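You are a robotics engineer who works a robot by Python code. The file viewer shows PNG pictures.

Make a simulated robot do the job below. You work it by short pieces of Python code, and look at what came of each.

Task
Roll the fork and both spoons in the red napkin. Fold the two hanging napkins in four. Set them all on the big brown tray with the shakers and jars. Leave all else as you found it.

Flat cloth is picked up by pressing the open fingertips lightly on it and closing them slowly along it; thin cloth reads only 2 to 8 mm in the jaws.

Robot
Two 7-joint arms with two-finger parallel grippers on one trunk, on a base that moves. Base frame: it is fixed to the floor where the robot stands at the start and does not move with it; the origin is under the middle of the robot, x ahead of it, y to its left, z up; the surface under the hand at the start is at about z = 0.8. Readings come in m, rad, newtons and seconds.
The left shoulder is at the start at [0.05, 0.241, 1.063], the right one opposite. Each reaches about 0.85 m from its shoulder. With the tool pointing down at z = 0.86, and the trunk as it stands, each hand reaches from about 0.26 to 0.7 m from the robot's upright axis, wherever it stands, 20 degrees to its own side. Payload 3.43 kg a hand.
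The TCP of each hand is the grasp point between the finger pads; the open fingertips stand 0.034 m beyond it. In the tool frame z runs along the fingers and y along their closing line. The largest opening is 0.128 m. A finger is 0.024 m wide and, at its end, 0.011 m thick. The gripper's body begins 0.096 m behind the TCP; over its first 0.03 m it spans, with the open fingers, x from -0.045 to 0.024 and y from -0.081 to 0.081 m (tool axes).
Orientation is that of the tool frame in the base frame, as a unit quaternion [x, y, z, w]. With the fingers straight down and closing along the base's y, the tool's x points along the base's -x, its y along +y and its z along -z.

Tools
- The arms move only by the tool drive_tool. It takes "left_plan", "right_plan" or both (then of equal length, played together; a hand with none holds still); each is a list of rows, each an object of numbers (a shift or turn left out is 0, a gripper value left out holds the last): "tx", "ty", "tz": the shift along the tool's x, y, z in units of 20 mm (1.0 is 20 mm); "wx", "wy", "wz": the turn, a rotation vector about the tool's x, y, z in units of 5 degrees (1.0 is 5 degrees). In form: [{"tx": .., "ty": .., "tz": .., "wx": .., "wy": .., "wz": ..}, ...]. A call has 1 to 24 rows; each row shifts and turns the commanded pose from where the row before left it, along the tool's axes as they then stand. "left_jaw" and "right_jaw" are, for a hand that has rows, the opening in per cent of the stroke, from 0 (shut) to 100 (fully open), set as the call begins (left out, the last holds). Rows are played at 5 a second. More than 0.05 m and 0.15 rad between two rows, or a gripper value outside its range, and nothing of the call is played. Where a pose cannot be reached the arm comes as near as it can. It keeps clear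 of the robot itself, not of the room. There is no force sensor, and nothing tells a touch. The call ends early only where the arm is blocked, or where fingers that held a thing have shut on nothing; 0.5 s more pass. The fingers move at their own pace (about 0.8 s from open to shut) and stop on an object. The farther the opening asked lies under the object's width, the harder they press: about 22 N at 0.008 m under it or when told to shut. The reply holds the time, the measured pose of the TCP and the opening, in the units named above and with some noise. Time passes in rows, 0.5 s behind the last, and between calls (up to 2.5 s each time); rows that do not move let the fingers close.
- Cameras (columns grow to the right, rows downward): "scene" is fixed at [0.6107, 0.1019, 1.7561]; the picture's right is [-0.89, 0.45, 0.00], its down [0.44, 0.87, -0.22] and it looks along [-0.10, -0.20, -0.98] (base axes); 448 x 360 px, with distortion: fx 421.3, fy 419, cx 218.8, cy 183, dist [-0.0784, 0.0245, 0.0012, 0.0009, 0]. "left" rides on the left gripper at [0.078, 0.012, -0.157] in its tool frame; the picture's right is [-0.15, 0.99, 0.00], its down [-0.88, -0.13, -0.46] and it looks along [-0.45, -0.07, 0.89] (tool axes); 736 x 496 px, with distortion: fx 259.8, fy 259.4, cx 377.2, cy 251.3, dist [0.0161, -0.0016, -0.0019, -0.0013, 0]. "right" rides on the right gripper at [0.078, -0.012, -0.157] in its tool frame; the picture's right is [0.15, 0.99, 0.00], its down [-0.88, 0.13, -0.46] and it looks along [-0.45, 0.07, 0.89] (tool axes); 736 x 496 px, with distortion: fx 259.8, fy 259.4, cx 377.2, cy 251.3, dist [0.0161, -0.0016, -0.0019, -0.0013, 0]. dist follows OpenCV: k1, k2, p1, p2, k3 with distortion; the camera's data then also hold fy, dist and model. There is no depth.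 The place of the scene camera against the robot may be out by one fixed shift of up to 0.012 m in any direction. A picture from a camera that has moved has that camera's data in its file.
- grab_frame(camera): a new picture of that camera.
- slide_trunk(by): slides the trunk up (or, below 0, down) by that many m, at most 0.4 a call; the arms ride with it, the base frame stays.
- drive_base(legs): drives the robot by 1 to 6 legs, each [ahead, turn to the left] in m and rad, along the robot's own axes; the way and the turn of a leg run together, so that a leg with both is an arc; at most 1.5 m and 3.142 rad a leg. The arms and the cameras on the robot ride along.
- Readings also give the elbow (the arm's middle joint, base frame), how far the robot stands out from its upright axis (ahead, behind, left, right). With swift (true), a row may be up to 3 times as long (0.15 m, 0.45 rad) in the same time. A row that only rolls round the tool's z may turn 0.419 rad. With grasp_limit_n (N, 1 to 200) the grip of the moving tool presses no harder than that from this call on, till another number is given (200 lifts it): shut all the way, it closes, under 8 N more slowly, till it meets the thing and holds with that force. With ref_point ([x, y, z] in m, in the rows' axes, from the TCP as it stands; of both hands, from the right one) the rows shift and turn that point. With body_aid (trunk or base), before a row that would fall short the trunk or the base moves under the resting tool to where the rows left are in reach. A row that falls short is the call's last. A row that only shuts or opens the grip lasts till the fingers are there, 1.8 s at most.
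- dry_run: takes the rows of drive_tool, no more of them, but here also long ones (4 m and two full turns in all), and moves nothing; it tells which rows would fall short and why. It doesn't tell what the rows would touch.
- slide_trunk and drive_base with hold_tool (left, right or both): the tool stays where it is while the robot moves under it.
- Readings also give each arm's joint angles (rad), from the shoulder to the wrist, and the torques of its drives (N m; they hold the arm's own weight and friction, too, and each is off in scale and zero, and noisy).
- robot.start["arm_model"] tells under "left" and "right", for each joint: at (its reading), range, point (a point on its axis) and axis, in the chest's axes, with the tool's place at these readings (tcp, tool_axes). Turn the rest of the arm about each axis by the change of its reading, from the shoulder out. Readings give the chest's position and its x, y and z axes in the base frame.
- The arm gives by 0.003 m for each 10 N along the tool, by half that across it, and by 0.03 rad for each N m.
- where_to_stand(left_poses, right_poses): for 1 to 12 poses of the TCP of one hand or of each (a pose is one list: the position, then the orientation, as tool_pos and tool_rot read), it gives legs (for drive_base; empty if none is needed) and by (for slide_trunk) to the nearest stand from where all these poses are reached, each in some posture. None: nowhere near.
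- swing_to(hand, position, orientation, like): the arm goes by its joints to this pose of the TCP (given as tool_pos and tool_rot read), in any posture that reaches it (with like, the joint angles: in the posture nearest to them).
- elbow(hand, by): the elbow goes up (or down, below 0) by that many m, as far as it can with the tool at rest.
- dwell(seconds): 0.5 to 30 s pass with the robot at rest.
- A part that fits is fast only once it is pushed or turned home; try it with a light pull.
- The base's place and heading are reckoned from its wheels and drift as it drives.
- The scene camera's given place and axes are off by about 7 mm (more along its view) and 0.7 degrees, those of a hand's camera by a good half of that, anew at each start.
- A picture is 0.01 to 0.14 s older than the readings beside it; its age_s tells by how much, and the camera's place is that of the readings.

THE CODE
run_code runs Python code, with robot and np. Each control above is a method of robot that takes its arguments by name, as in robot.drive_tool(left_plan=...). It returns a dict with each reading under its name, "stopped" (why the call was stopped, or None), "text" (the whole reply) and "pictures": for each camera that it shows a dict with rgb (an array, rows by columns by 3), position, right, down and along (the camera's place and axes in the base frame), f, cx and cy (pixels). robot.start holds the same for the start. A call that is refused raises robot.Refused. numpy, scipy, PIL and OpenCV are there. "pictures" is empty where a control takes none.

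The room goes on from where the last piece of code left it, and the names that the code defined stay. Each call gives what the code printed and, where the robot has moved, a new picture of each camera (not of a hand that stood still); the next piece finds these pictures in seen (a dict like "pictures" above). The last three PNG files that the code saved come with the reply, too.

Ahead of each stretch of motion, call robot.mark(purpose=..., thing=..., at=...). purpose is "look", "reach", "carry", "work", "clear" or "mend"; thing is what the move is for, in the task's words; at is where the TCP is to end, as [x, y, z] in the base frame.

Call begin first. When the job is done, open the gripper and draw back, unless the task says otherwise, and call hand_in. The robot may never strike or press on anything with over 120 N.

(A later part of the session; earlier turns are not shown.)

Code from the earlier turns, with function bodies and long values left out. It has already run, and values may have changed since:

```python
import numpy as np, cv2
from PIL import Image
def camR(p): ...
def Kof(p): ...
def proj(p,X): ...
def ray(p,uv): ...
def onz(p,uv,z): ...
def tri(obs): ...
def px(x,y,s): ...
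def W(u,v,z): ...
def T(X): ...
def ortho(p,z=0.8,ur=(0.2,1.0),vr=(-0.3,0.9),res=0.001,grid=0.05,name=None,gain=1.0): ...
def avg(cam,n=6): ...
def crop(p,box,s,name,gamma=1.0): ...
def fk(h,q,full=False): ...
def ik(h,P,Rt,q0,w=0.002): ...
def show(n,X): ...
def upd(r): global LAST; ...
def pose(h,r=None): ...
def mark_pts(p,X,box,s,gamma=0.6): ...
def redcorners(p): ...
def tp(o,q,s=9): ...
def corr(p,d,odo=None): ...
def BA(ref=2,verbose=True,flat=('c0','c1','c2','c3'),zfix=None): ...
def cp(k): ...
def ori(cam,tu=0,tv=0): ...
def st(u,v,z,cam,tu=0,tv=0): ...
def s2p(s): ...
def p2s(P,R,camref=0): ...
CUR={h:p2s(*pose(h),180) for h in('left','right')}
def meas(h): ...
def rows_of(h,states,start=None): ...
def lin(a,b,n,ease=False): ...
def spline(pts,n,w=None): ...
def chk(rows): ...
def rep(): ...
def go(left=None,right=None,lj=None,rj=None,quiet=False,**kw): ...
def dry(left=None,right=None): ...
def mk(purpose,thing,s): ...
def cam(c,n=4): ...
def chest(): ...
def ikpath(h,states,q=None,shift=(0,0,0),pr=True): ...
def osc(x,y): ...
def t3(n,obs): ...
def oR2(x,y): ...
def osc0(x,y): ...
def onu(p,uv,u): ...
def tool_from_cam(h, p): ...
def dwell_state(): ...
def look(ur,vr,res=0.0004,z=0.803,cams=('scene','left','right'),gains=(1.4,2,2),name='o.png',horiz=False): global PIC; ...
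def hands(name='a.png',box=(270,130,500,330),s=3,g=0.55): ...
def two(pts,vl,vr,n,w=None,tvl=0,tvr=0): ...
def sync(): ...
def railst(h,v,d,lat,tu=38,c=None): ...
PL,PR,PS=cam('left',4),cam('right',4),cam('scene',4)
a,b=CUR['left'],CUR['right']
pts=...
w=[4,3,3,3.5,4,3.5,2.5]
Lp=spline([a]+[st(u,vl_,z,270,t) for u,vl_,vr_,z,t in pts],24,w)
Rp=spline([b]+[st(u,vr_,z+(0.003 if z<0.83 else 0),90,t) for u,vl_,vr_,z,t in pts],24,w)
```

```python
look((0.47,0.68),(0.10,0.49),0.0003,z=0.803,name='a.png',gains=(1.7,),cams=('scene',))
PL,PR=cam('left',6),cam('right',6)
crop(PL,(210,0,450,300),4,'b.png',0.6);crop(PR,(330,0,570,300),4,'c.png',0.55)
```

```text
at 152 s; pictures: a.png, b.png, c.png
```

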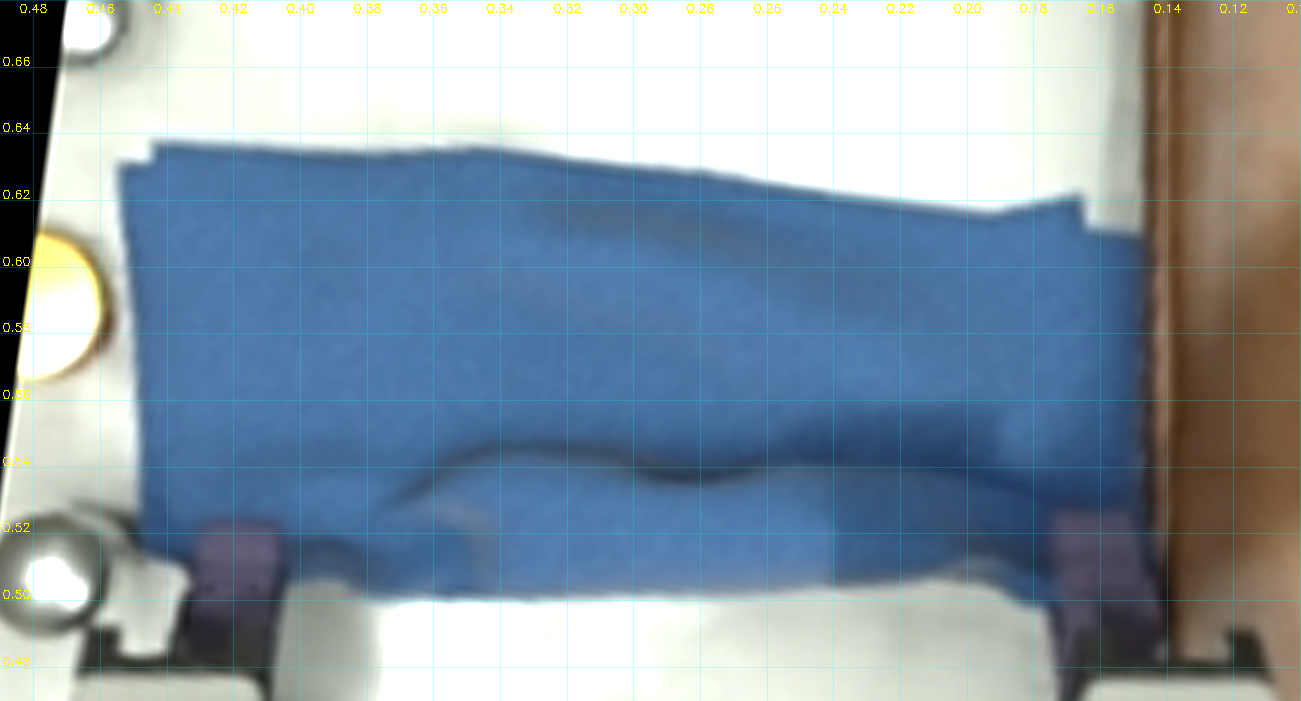

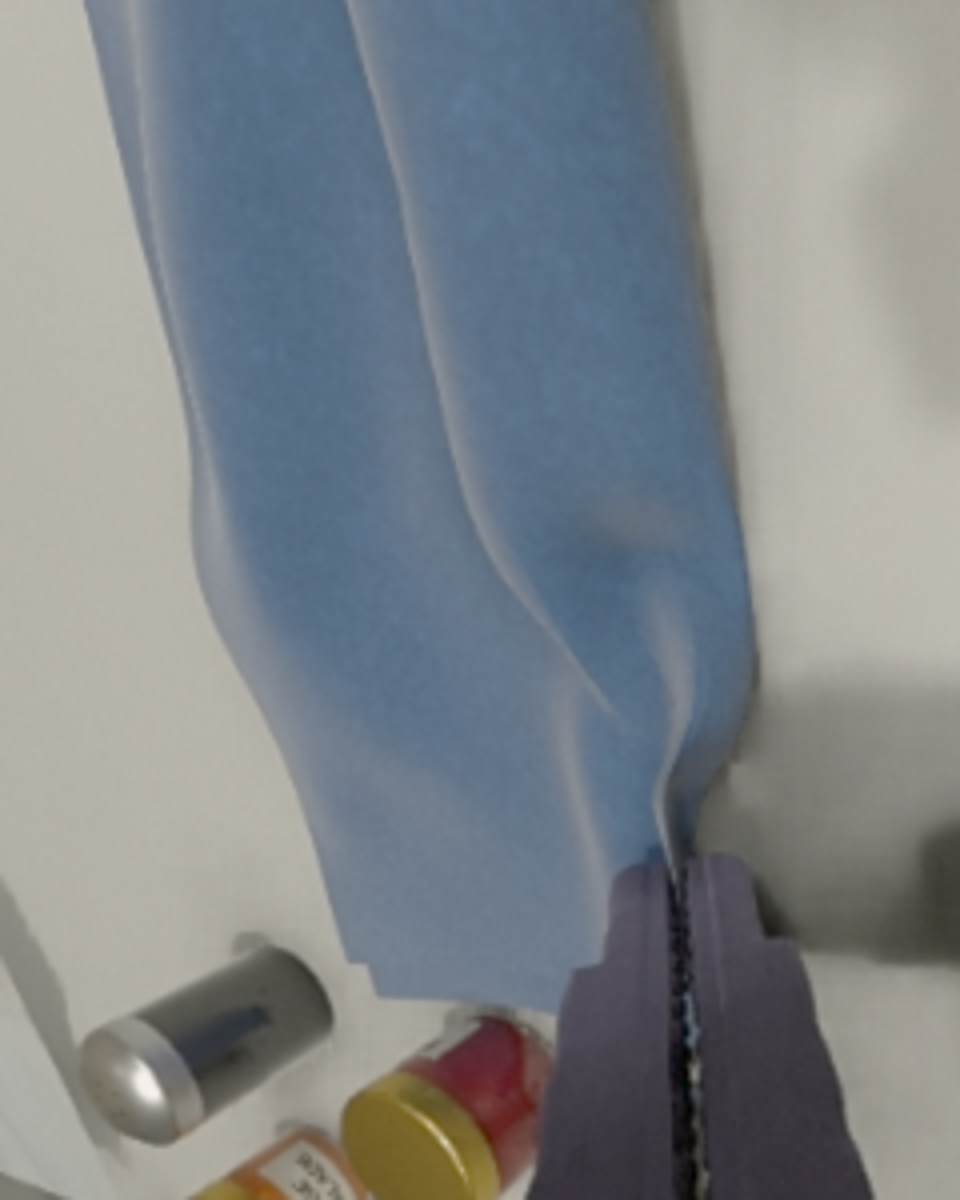

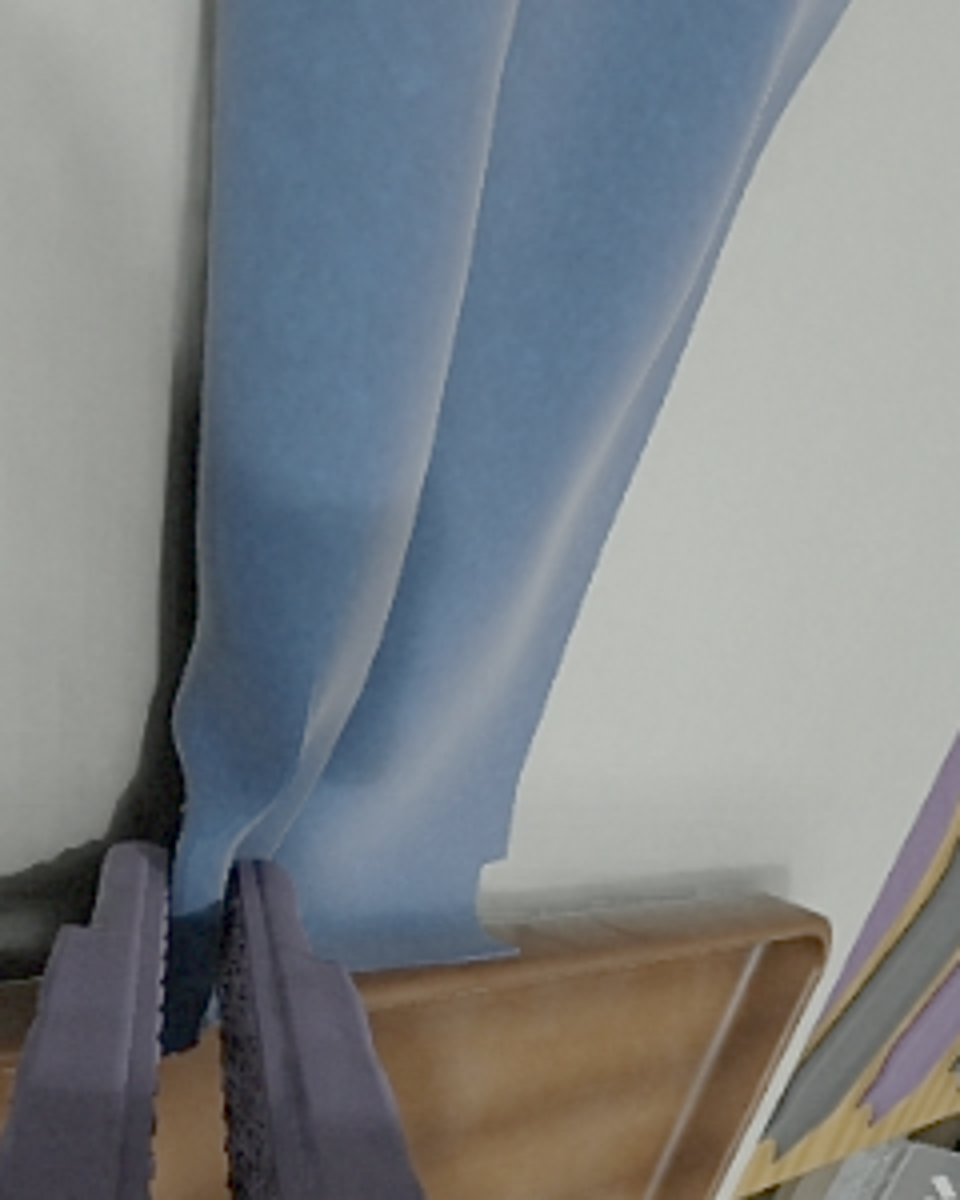

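```python
a,b=CUR['left'],CUR['right']
mk('clear','blue napkin',b+[-0.03,0,0.05,0,0,0])
La=[a+[-0.002,0,0.002,0,-1,0],a+[-0.006,0,0.003,0,-2.5,0],a+[-0.014,0,0.005,0,-5,0],a+[-0.024,0,0.012,0,-8,0],a+[-0.03,0,0.03,0,-11,0],a+[-0.028,0,0.055,0,-14,0]]
Ra=[b+(s-a) for s in La]
dry(left=La,right=Ra)
go(left=La,right=Ra,lj=14,rj=20,quiet=True)
Lp=spline([CUR['left'],st(0.55,0.395,0.915,305,10),st(0.62,0.33,0.90,345,2),st(0.628,0.296,0.86,360,0)],17,w=[5,5,3])
Rp=spline([CUR['right'],st(0.48,0.17,0.90,128,10),st(0.485,0.235,0.89,168,2),st(0.50,0.292,0.86,180,0)],17,w=[5,5,3])
chk(rows_of('left',Lp));chk(rows_of('right',Rp))
dry(left=Lp,right=Rp)
look((0.46,0.68),(0.10,0.49),0.0003,z=0.803,name='a.png',gains=(1.7,),cams=('scene',))
```

```text
every row is in reach
every row is in reach
at 154 s; pictures: scene, right, left, a.png
```

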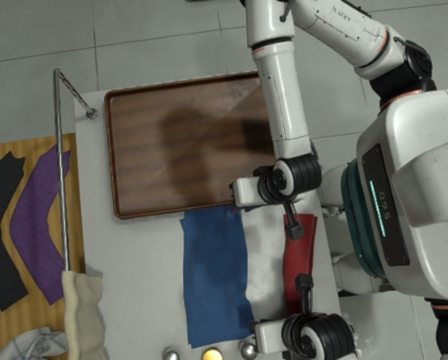

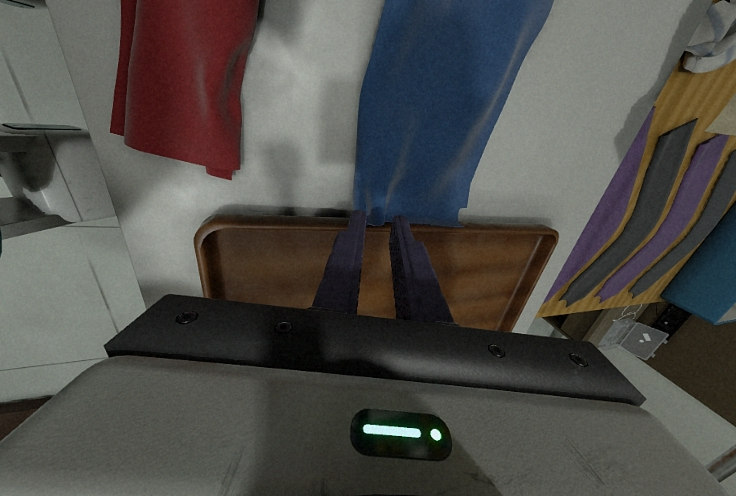

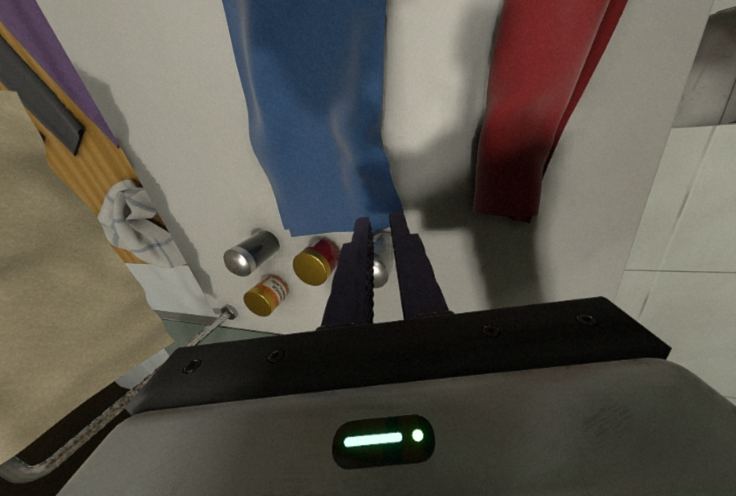

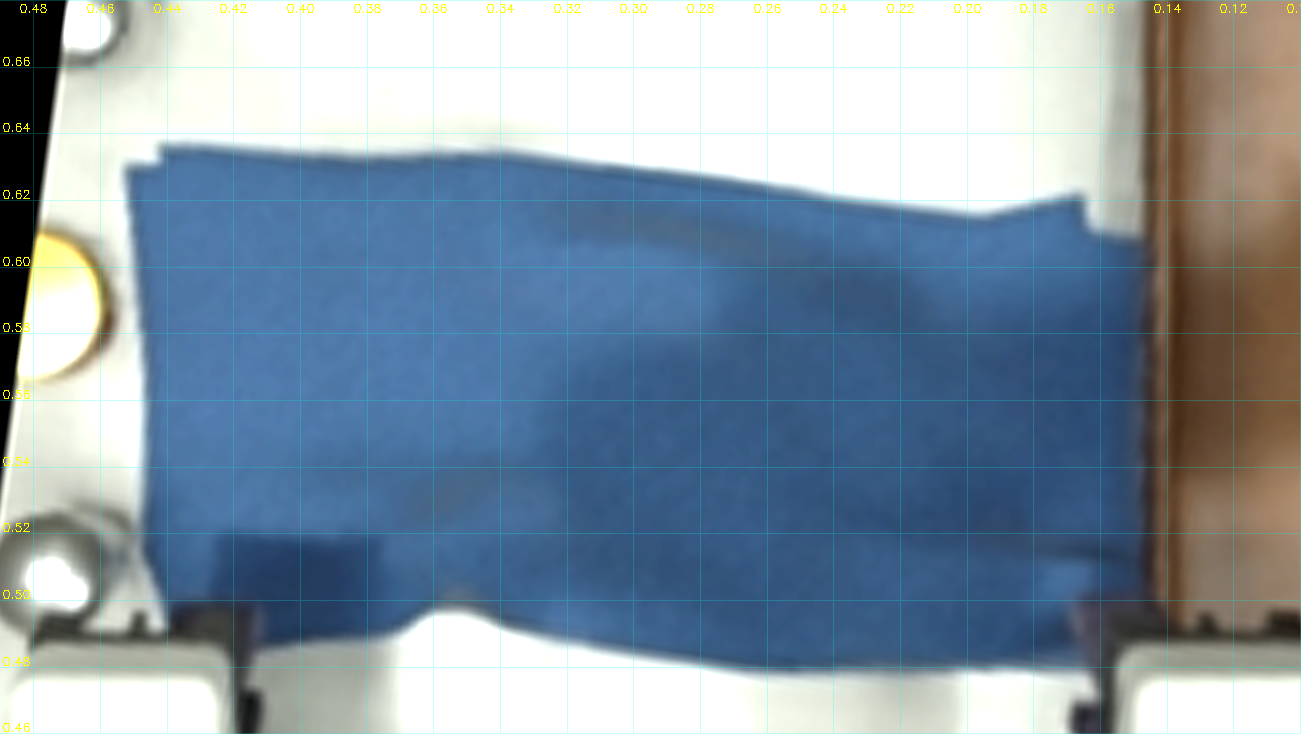

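```python
Lg=st(0.608,0.295,0.8008,357.5,0);Rg=st(0.496,0.290,0.8008,177.5,0)
Lp=spline([CUR['left'],st(0.55,0.395,0.915,305,10),st(0.612,0.325,0.895,345,1),st(0.612,0.296,0.85,357.5,-0.5),Lg+[0.001,0,0.012,0,0,0]],20,w=[5,5,4,3])+[Lg+[0,0,0.005,0,0,0],Lg+[0,0,0.001,0,0,0],Lg]
Rp=spline([CUR['right'],st(0.48,0.17,0.90,126,10),st(0.478,0.24,0.885,165,2),st(0.491,0.289,0.85,177.5,0.5),Rg+[-0.001,0,0.012,0,0,0]],20,w=[5,5,4,3])+[Rg+[0,0,0.005,0,0,0],Rg+[0,0,0.001,0,0,0],Rg]
chk(rows_of('left',Lp));chk(rows_of('right',Rp))
t=robot.dry_run(left_plan=rows_of('left',Lp),right_plan=rows_of('right',Rp))['text'];print(t)
if t.startswith('every row'):
    mk('reach','blue napkin',Lg)
    go(left=Lp,right=Rp,lj=42,rj=42)
    hands('a.png',box=(180,100,580,330),s=2)
```

```text
every row is in reach
left at [0.6078 0.2942 0.803 ] [357.5   0.   -0.1] err mm [-0.2 -0.8  2.2] [-0.   0.  -0.1] w 0.0421 q [1.929, 0.229, -2.066, 1.422, -1.143, 1.243, 0.963]
right at [0.4956 0.2899 0.8021] [177.4   0.3  -0.2] err mm [-0.4 -0.1  1.3] [-0.1  0.3 -0.2] w 0.0419 q [1.799, 0.051, -1.784, 1.616, -1.353, 1.367, -1.548]
at 159 s; pictures: scene, right, left, a.png
```

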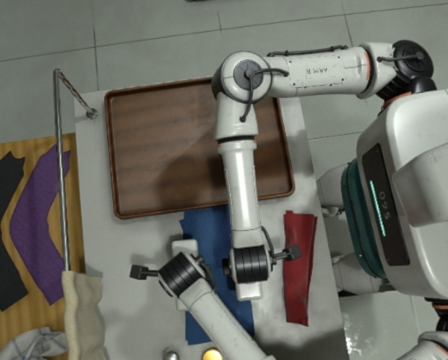

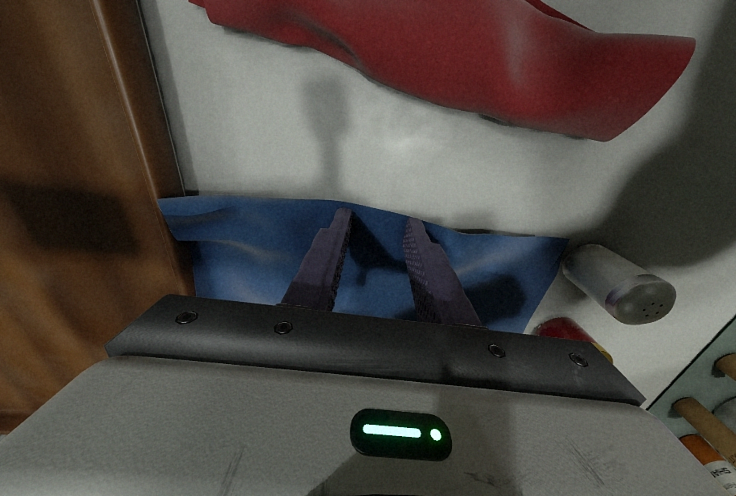

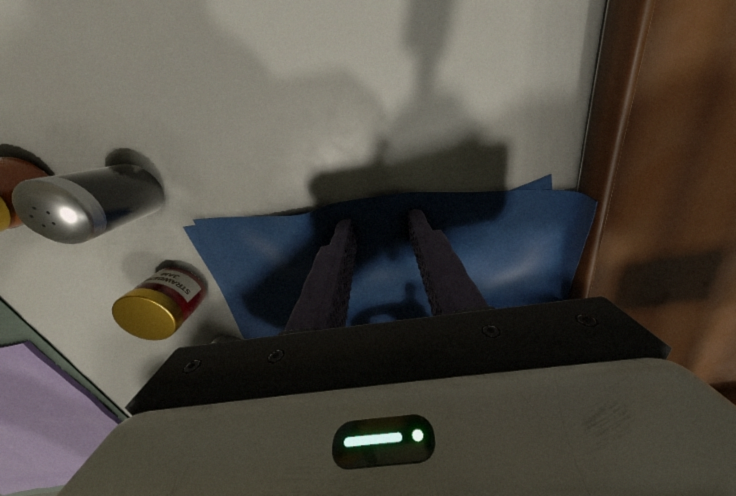

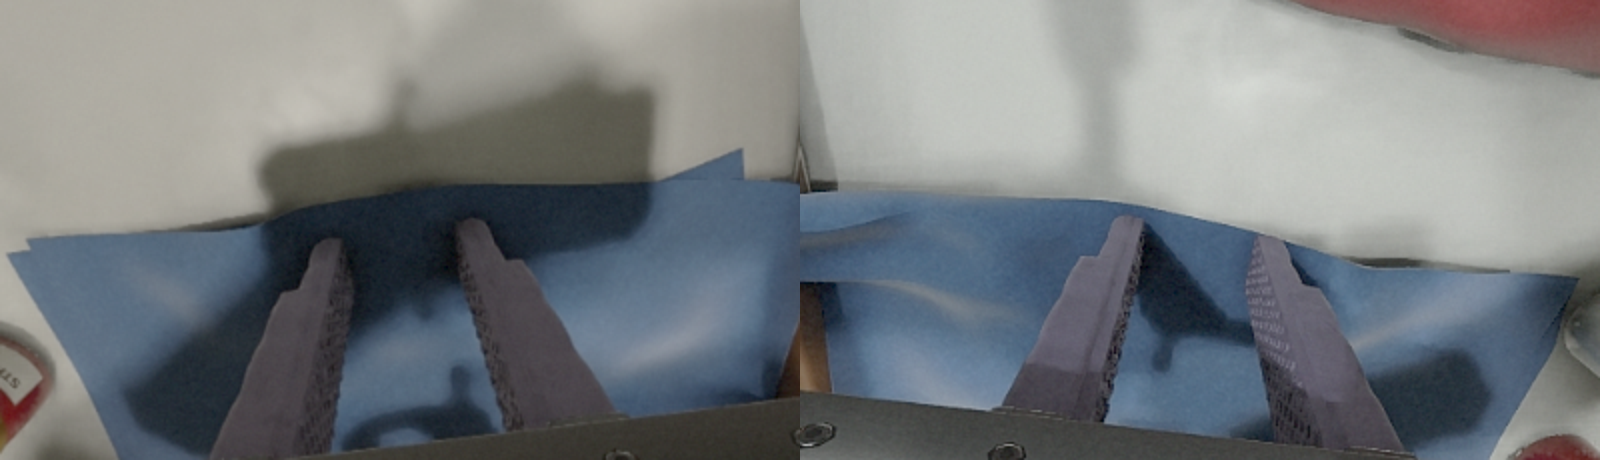

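```python
mk('work','blue napkin',CUR['left'])
go(left=[CUR['left']]*6,right=[CUR['right']]*6,lj=0,rj=0,grasp_limit_n=7.5)
hands('a.png',box=(220,120,540,330),s=3)
```

```text
left at [0.6077 0.2947 0.8033] [357.7   0.3   0.2] err mm [-0.3 -0.3  2.5] [0.2 0.3 0.2] w 0.0029 q [1.932, 0.227, -2.068, 1.428, -1.147, 1.241, 0.974]
right at [0.4958 0.2897 0.8021] [177.7   0.2   0.1] err mm [-0.2 -0.3  1.3] [0.2 0.2 0.1] w 0.002 q [1.796, 0.058, -1.782, 1.621, -1.354, 1.363, -1.555]
at 163 s; pictures: scene, right, left, a.png
```

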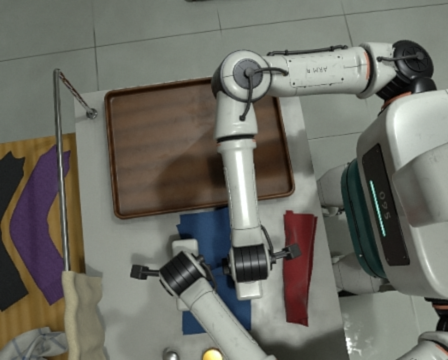

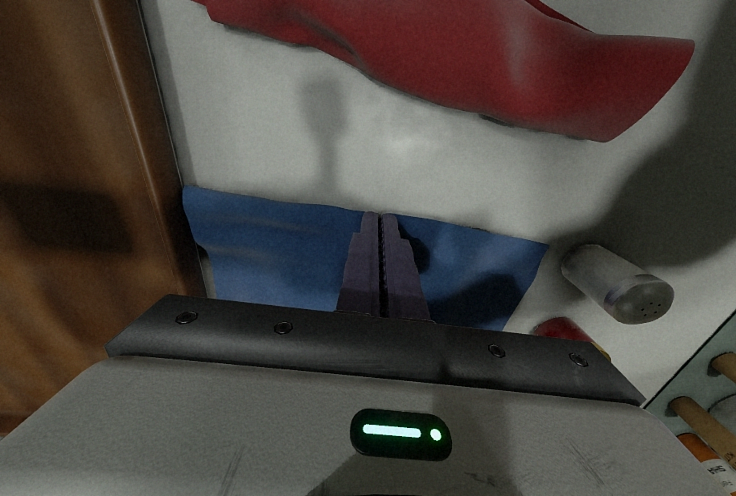

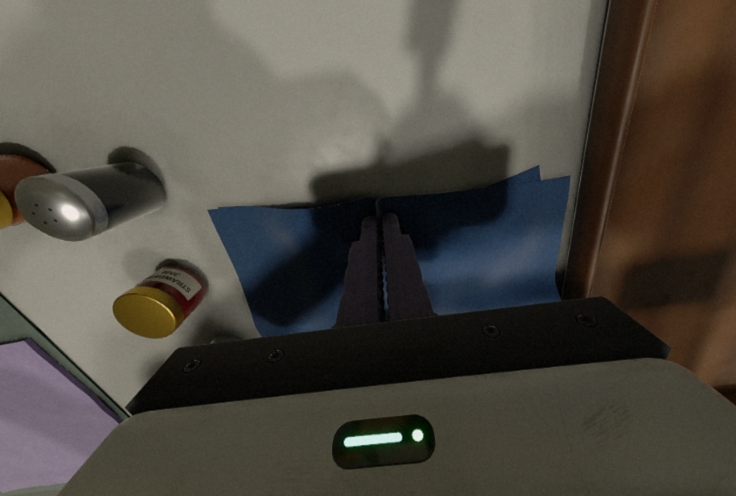

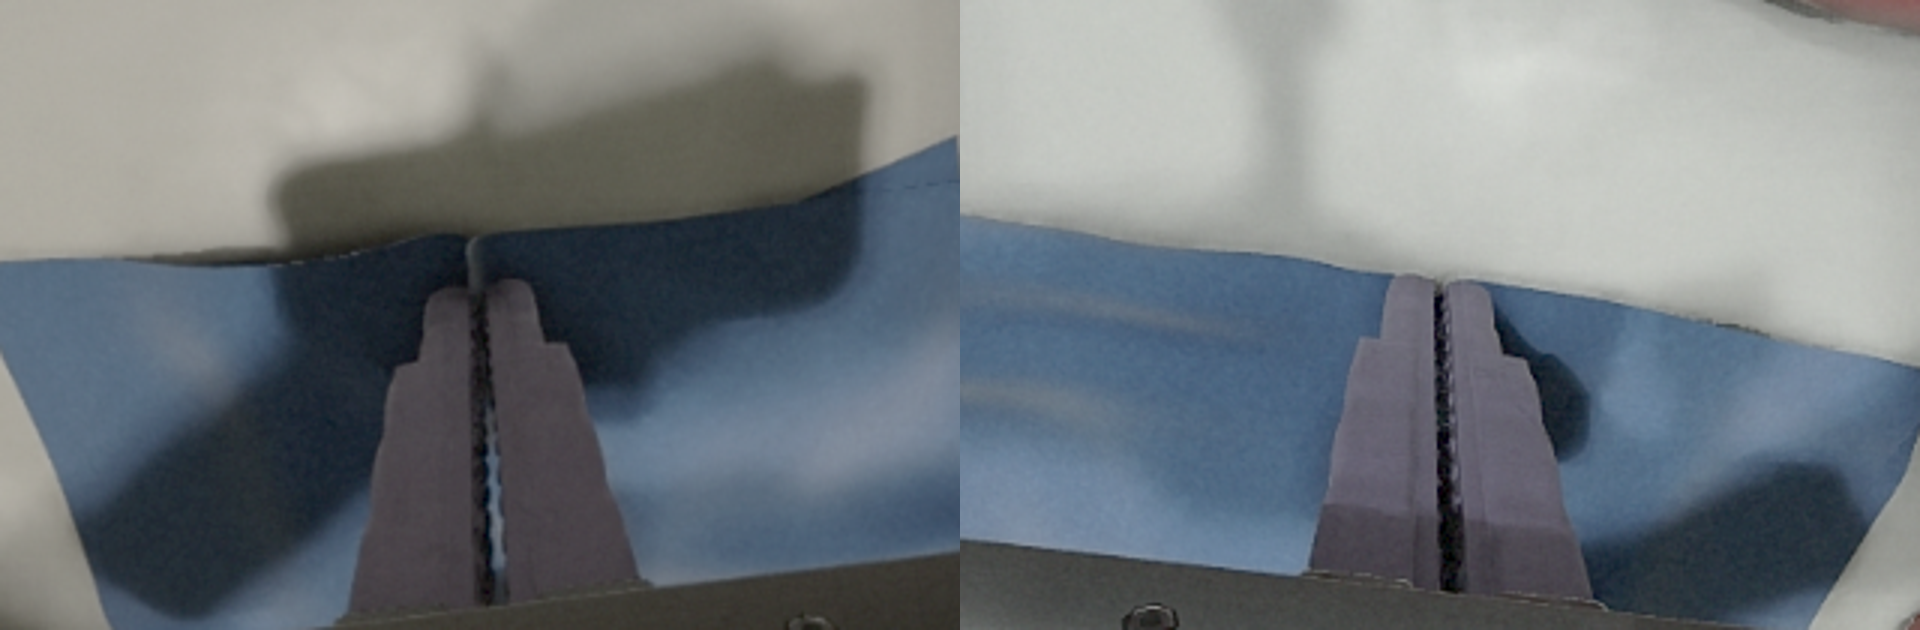

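```python
a,b=CUR['left'],CUR['right']
def tand(pts,n,w,du=0.0,extra=0.0):
    # pts: (u of far hand, v, z, tv); the near hand keeps its offset
    off=CUR['right'][:2]-CUR['left'][:2]
    Lp=spline([CUR['left']]+[st(u,v,z,CUR['left'][3],0,t) for u,v,z,t in pts],n,w)
    Rp=spline([CUR['right']]+[st(u+off[0]-extra,v+off[1],z,CUR['right'][3],0,t) for u,v,z,t in pts],n,w)
    return Lp,Rp
Lp,Rp=tand([(0.608,0.295,0.83,0),(0.60,0.295,0.90,0),(0.575,0.29,0.965,0),(0.556,0.26,0.985,0)],16,[3,4,5,4],extra=0.002)
dry(left=Lp,right=Rp)
mk('work','blue napkin',Lp[-1])
go(left=Lp,right=Rp,lj=0,rj=0,grasp_limit_n=200)
hands('a.png',box=(260,110,500,330),s=3)
```

```text
every row is in reach
left at [0.5554 0.2595 0.9855] [357.7   0.3   0.2] err mm [-0.6 -0.5  0.5] [0.2 0.3 0.2] w 0.0029 q [2.238, 0.192, -1.876, 1.4, -0.909, 1.553, 1.028]
right at [0.4422 0.2547 0.9854] [177.6   0.3   0.2] err mm [ 0.2 -0.3  0.4] [0.1 0.3 0.2] w 0.0018 q [2.107, 0.183, -1.504, 1.709, -1.031, 1.646, -1.508]
at 169 s; pictures: scene, right, left, a.png
```

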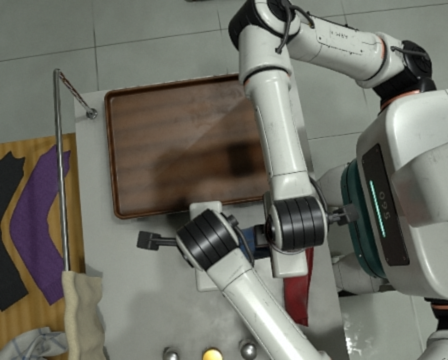

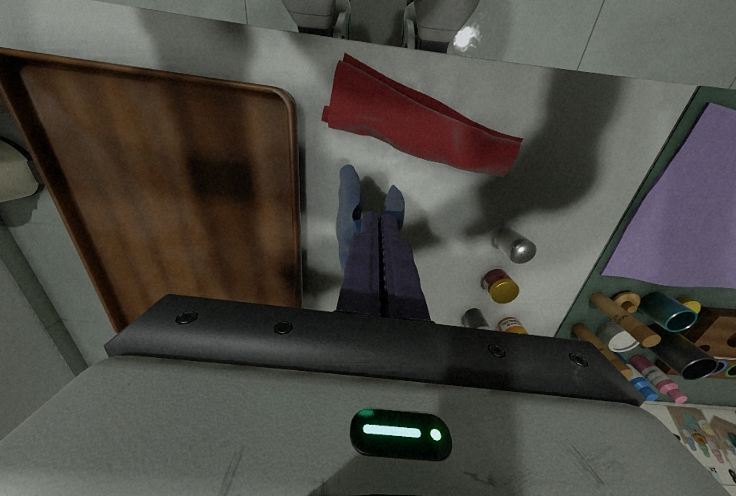

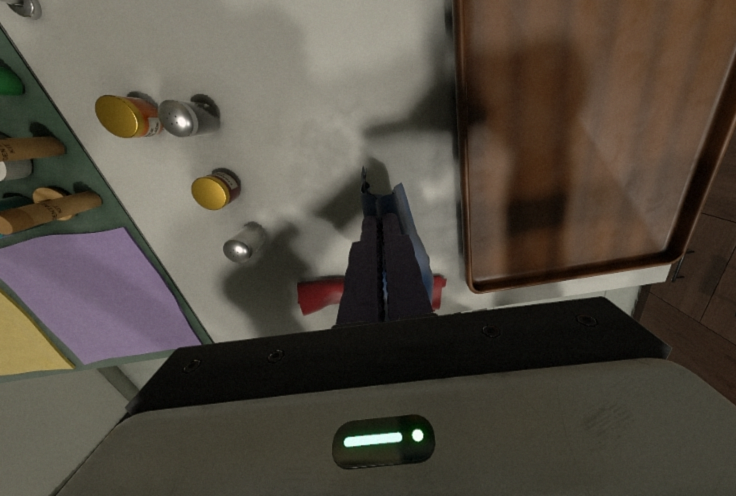

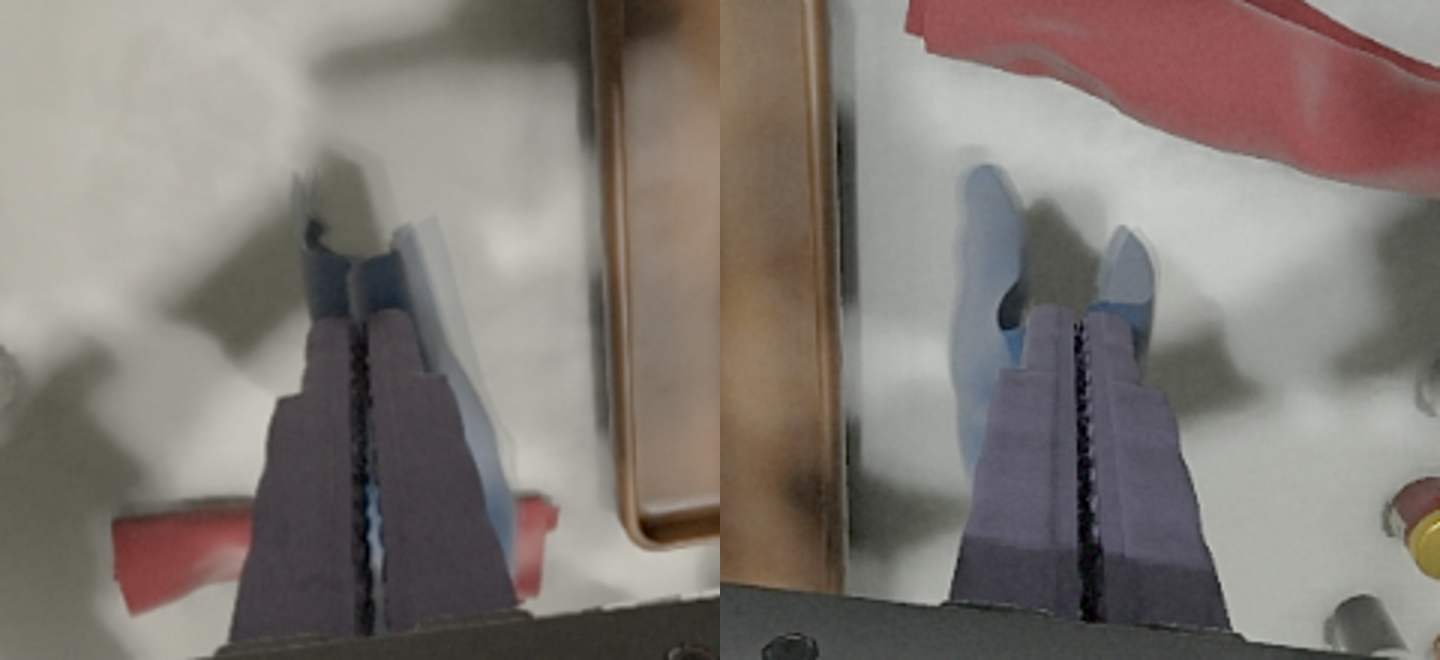

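```python
Lp,Rp=tand([(0.548,0.16,0.988,0),(0.546,0.10,0.975,-2),(0.546,0.112,0.954,-4),(0.546,0.175,0.943,-9),(0.546,0.238,0.906,-15),(0.546,0.283,0.858,-19),(0.546,0.307,0.826,-21),(0.546,0.316,0.813,-22)],30,[4,3.5,2.5,4,4,4,3.5,3])
dry(left=Lp[1::2],right=Rp[1::2])
```

```text
right hand would fall short: row 14, 15 (row 14: the arm would meet the robot's body; short by 0.015 m and 0.017 rad; no clear posture reaches the last pose from here; it does with the tool turned by [0.227, 0.087, -0.07] rad about the base axes; with body_aid the robot looks for a place from which the rows are in reach)
at 169 s; pictures: scene
```

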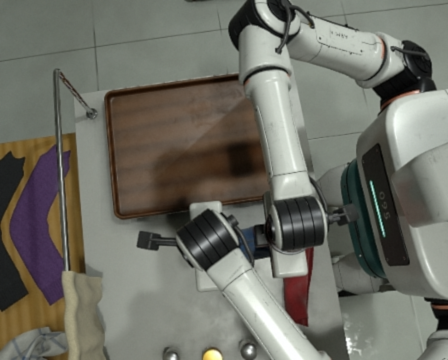

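```python
def lay(tvend,vend,uf=0.546,tu=0):
    k=tvend/22.
    pts=[(0.548,0.16,0.988,0),(uf,0.10,0.975,-2*k),(uf,0.112,0.954,-4*k),(uf,0.175,0.943,-9*k),(uf,0.236,0.906,-15*k),(uf,vend-0.033,0.858,-19*k),(uf,vend-0.009,0.826,-21*k),(uf,vend,0.812,-tvend)]
    return tand(pts,30,[4,3.5,2.5,4,4,4,3.5,3])
for tvend,vend,uf in((15,0.312,0.546),(10,0.312,0.546),(15,0.312,0.556),(5,0.312,0.546)):
    Lp,Rp=lay(tvend,vend,uf);print(tvend,vend,uf);dry(left=Lp[1::2]+[Lp[-1]+[0,0.02,0.01,0,0,5]],right=Rp[1::2]+[Rp[-1]+[0,0.02,0.01,0,0,5]])
```

```text
15 0.312 0.546
every row is in reach
10 0.312 0.546
every row is in reach
15 0.312 0.556
left hand would fall short: row 4 (row 4: the arm would meet the robot's body; short by 0.02 m and 0.017 rad; another posture of the arm reaches the last pose; with body_aid the robot looks for a place from which the rows are in reach)
5 0.312 0.546
every row is in reach
at 169 s; pictures: scene
```

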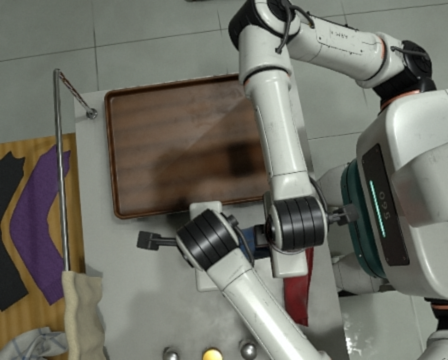

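```python
uf=0.546
Lp,Rp=tand([(0.548,0.165,0.987,-3),(uf,0.105,0.974,-6),(uf,0.116,0.953,-7),(uf,0.175,0.942,-9),(uf,0.236,0.905,-11),(uf,0.279,0.858,-13),(uf,0.303,0.826,-14.5),(uf,0.313,0.812,-15)],30,[4,3.5,2.5,4,4,4,3.5,3])
t=robot.dry_run(left_plan=rows_of('left',Lp[1::2]),right_plan=rows_of('right',Rp[1::2]))['text'];print(t)
assert t.startswith('every row')
mk('work','blue napkin',Lp[-1])
go(left=Lp,right=Rp)
hands('a.png',box=(150,90,620,330),s=2)
look((0.38,0.60),(0.12,0.38),0.0005,z=0.805,name='b.png',gains=(1.6,1.8,1.8),horiz=True)
```

```text
every row is in reach
left at [0.5457 0.3122 0.8149] [357.2   0.1 -15.2] err mm [-0.3 -0.8  2.9] [-0.3  0.1 -0.2] w 0.0029 q [1.974, 0.586, -2.044, 1.834, -1.161, 1.028, 0.991]
right at [0.4322 0.3075 0.812 ] [177.4   0.  -14.7] err mm [ 0.2 -0.5  0. ] [-0.1  0.   0.3] w 0.0018 q [1.859, -0.237, -1.794, 1.496, -1.229, 1.566, -1.414]
at 176 s; pictures: scene, right, left, a.png, b.png
```

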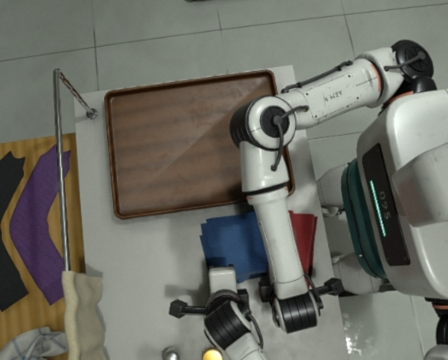

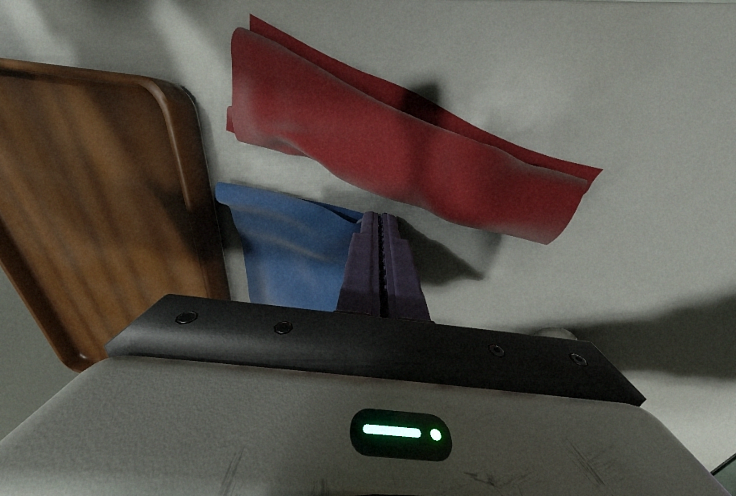

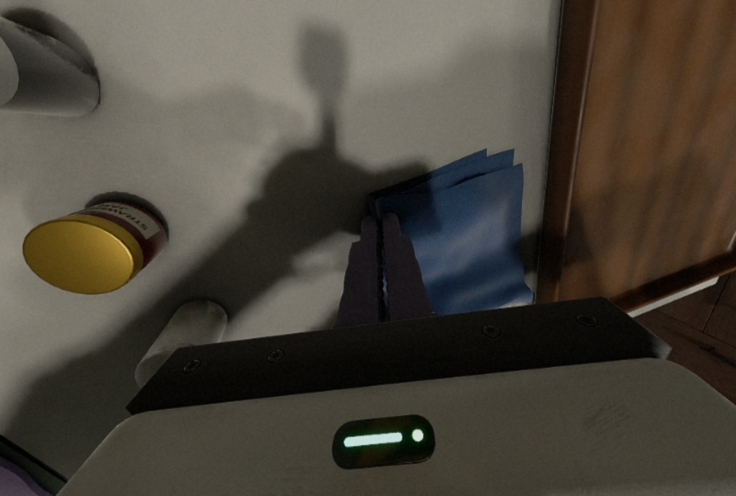

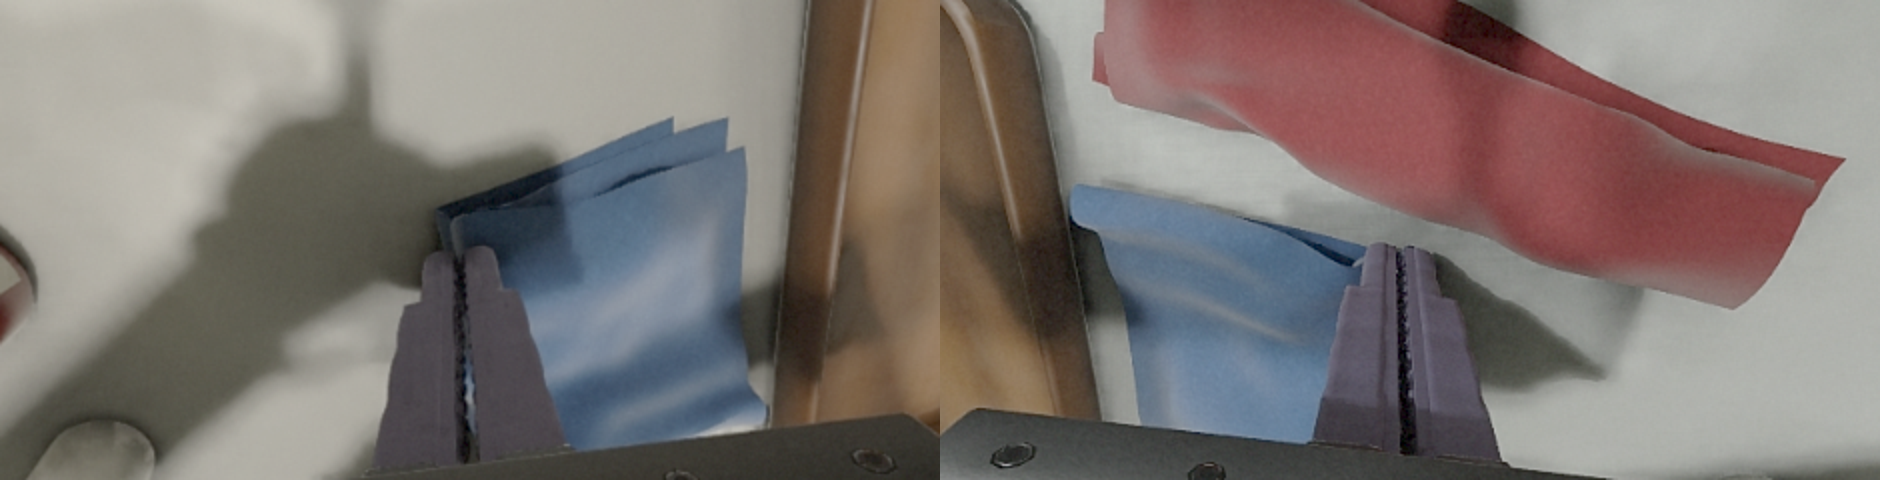

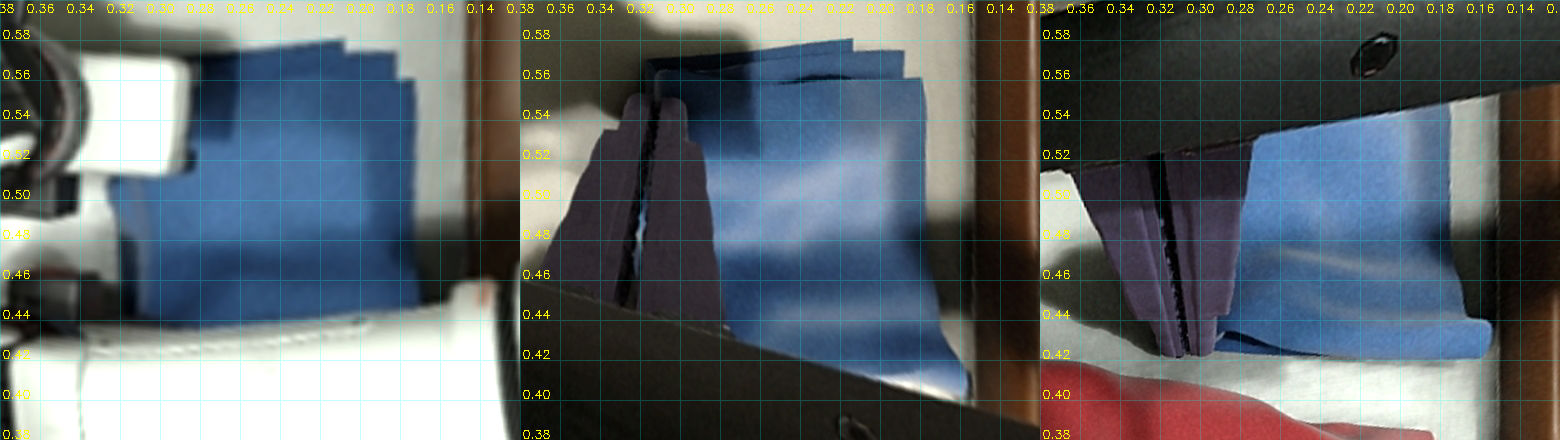

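```python
print(CUR)
print(meas('left'),meas('right'))
```

```text
{'left': array([  0.546,   0.313,   0.812, 357.5  ,   0.   , -15.   ]), 'right': array([  0.432,   0.308,   0.812, 177.5  ,   0.   , -15.   ])}
[  0.54574341   0.31219347   0.81488618 357.2108113    0.14960142 -15.17834167] [  0.43215408   0.30749534   0.81201817 177.43949594   0.00072828 -14.73498045]
at 176 s; pictures: none, as the robot has not moved
```

```python
look((0.28,0.86),(-0.2,0.64),res=0.001,cams=('scene',),gains=(1.4,),name='o.png')
pl=cam('left');pr=cam('right')
Image.fromarray(np.vstack([(255*(p['rgb']/255.)**0.6).astype(np.uint8) for p in (pl,pr)])).resize((1104,1488),Image.BICUBIC).save('a.png')
crop(PIC['scene'],(0,0,448,360),3,'s.png',0.8)
```

```text
at 176 s; pictures: o.png, a.png, s.png
```

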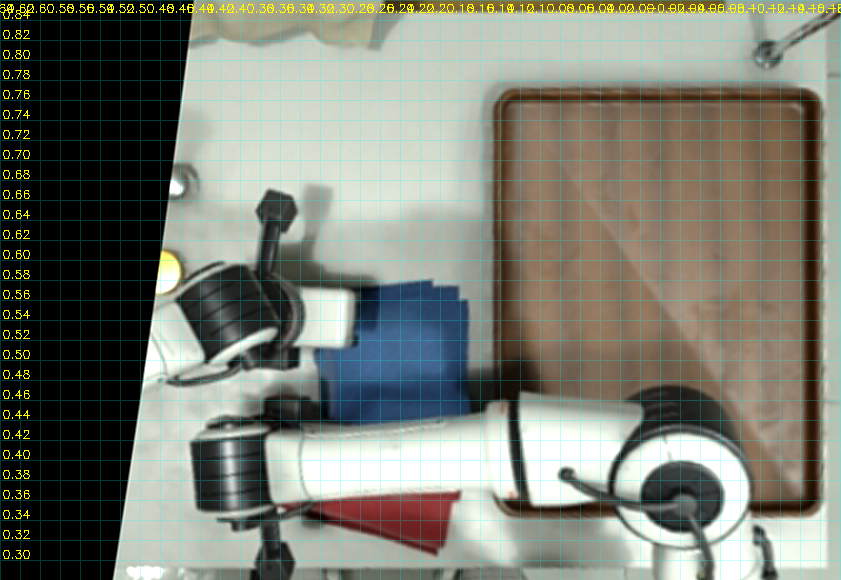

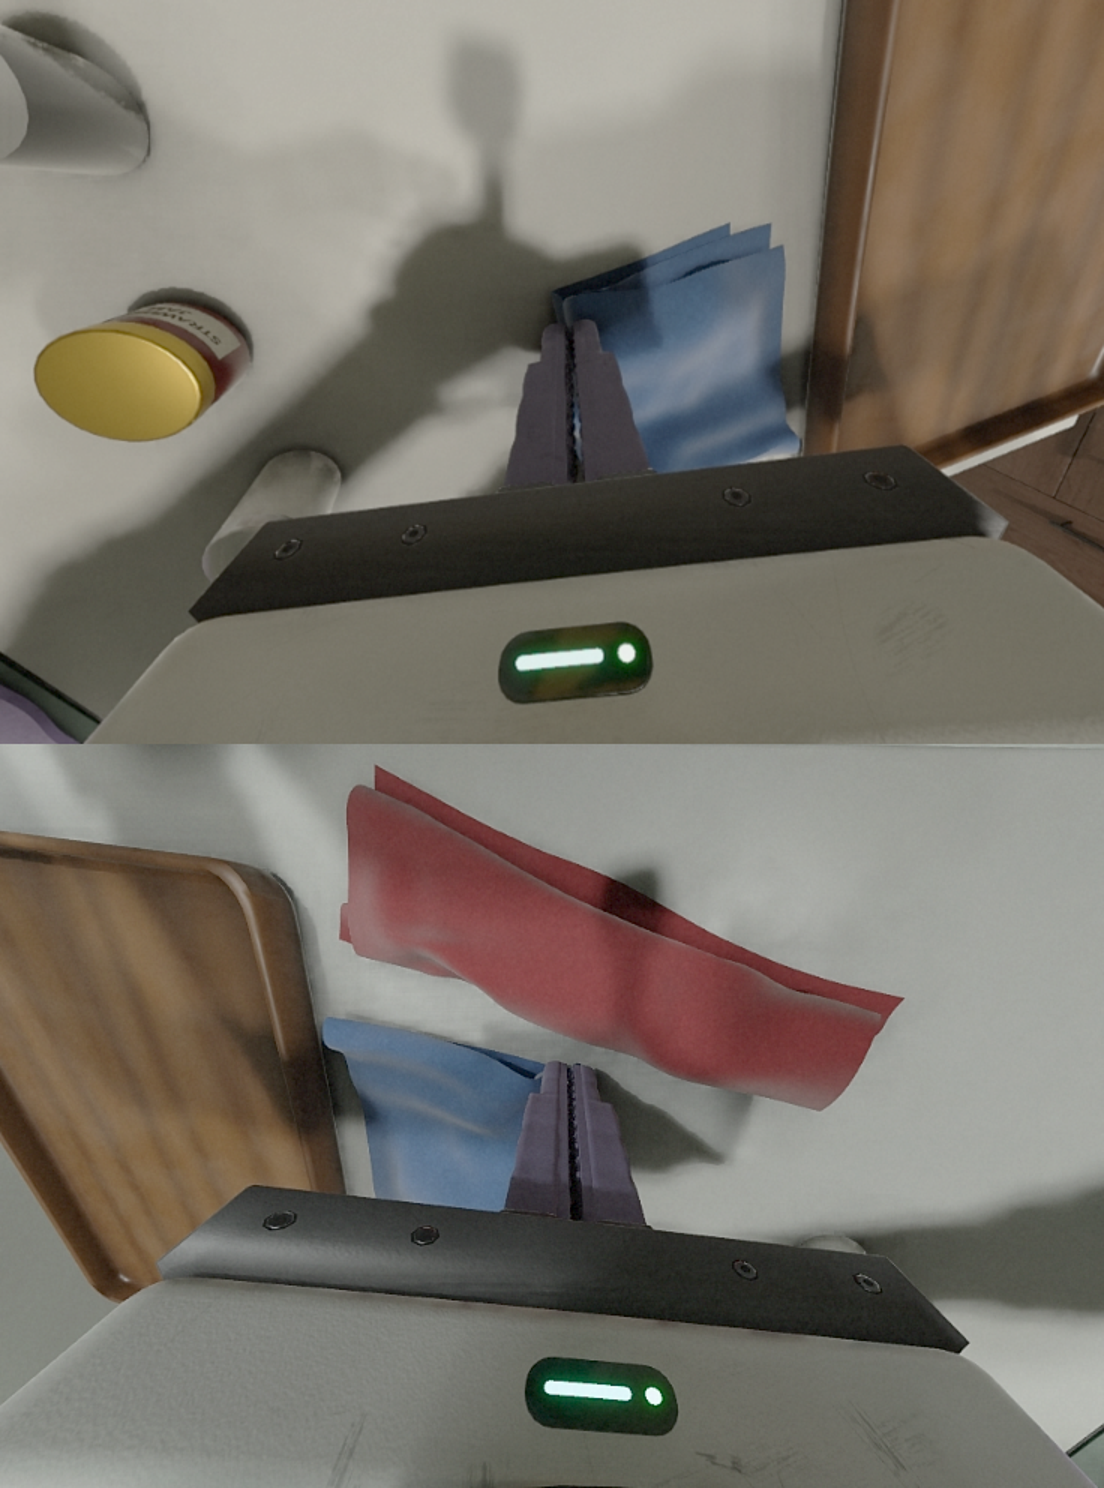

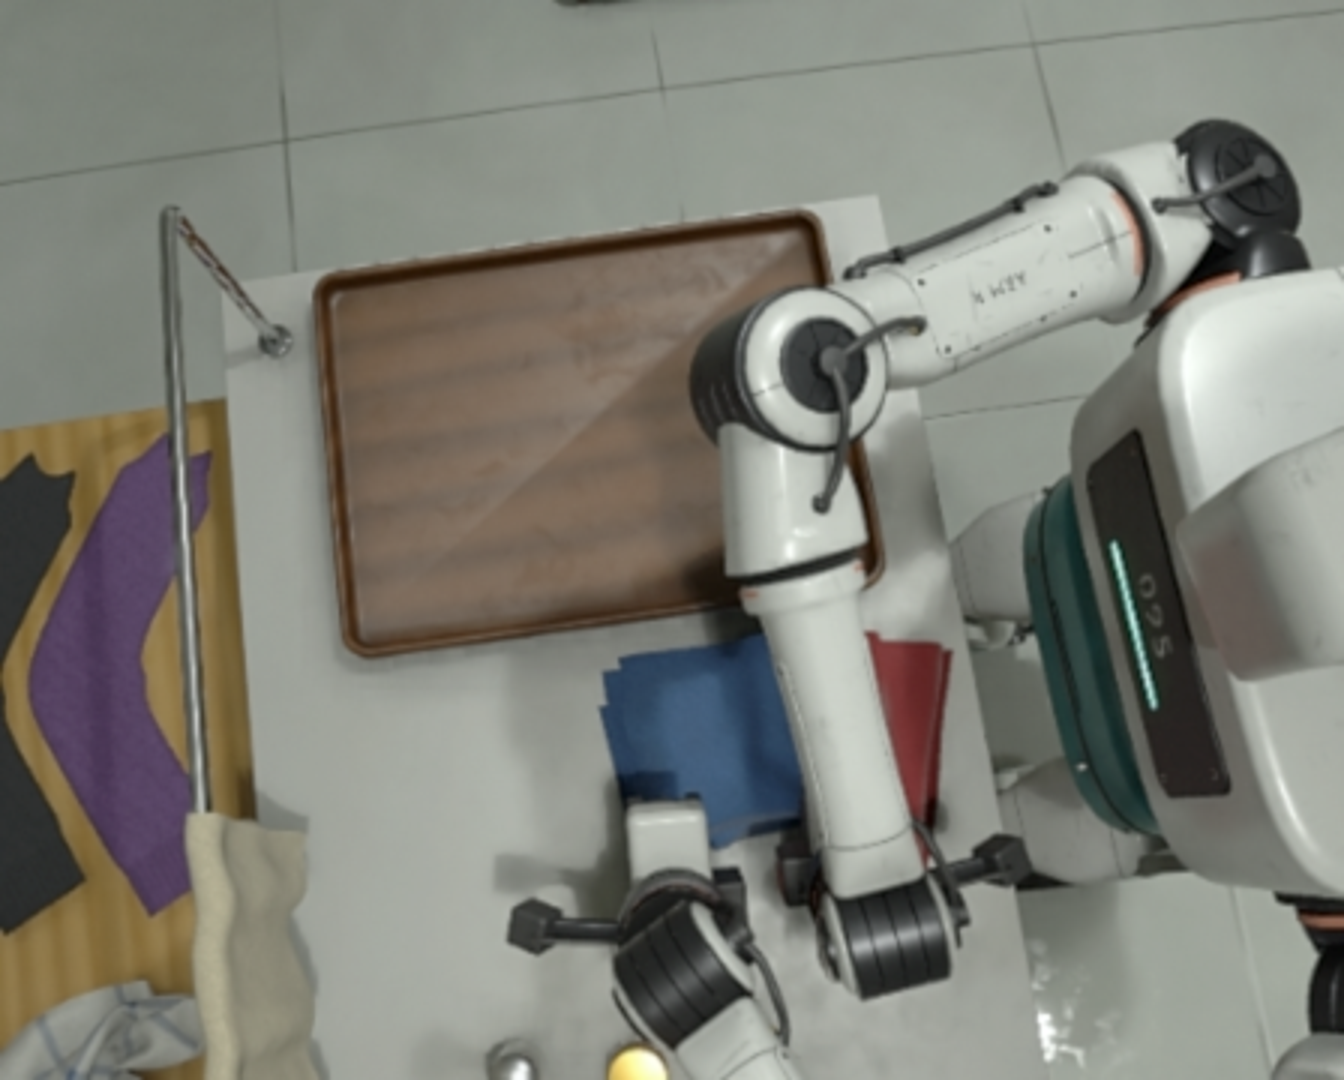

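```python
pl=cam('left',8);pr=cam('right',8)
crop(pl,(350,135,550,325),6,'a.png',0.5)
crop(pr,(200,160,400,310),6,'b.png',0.5)
Image.fromarray(np.hstack([ortho(pl,z=0.804,ur=(0.4,0.62),vr=(0.13,0.37),res=0.0004,grid=0.02,gain=2.5),ortho(pr,z=0.804,ur=(0.4,0.62),vr=(0.13,0.37),res=0.0004,grid=0.02,gain=2.5)])).save('o.png')
```

```text
at 176 s; pictures: a.png, b.png, o.png
```

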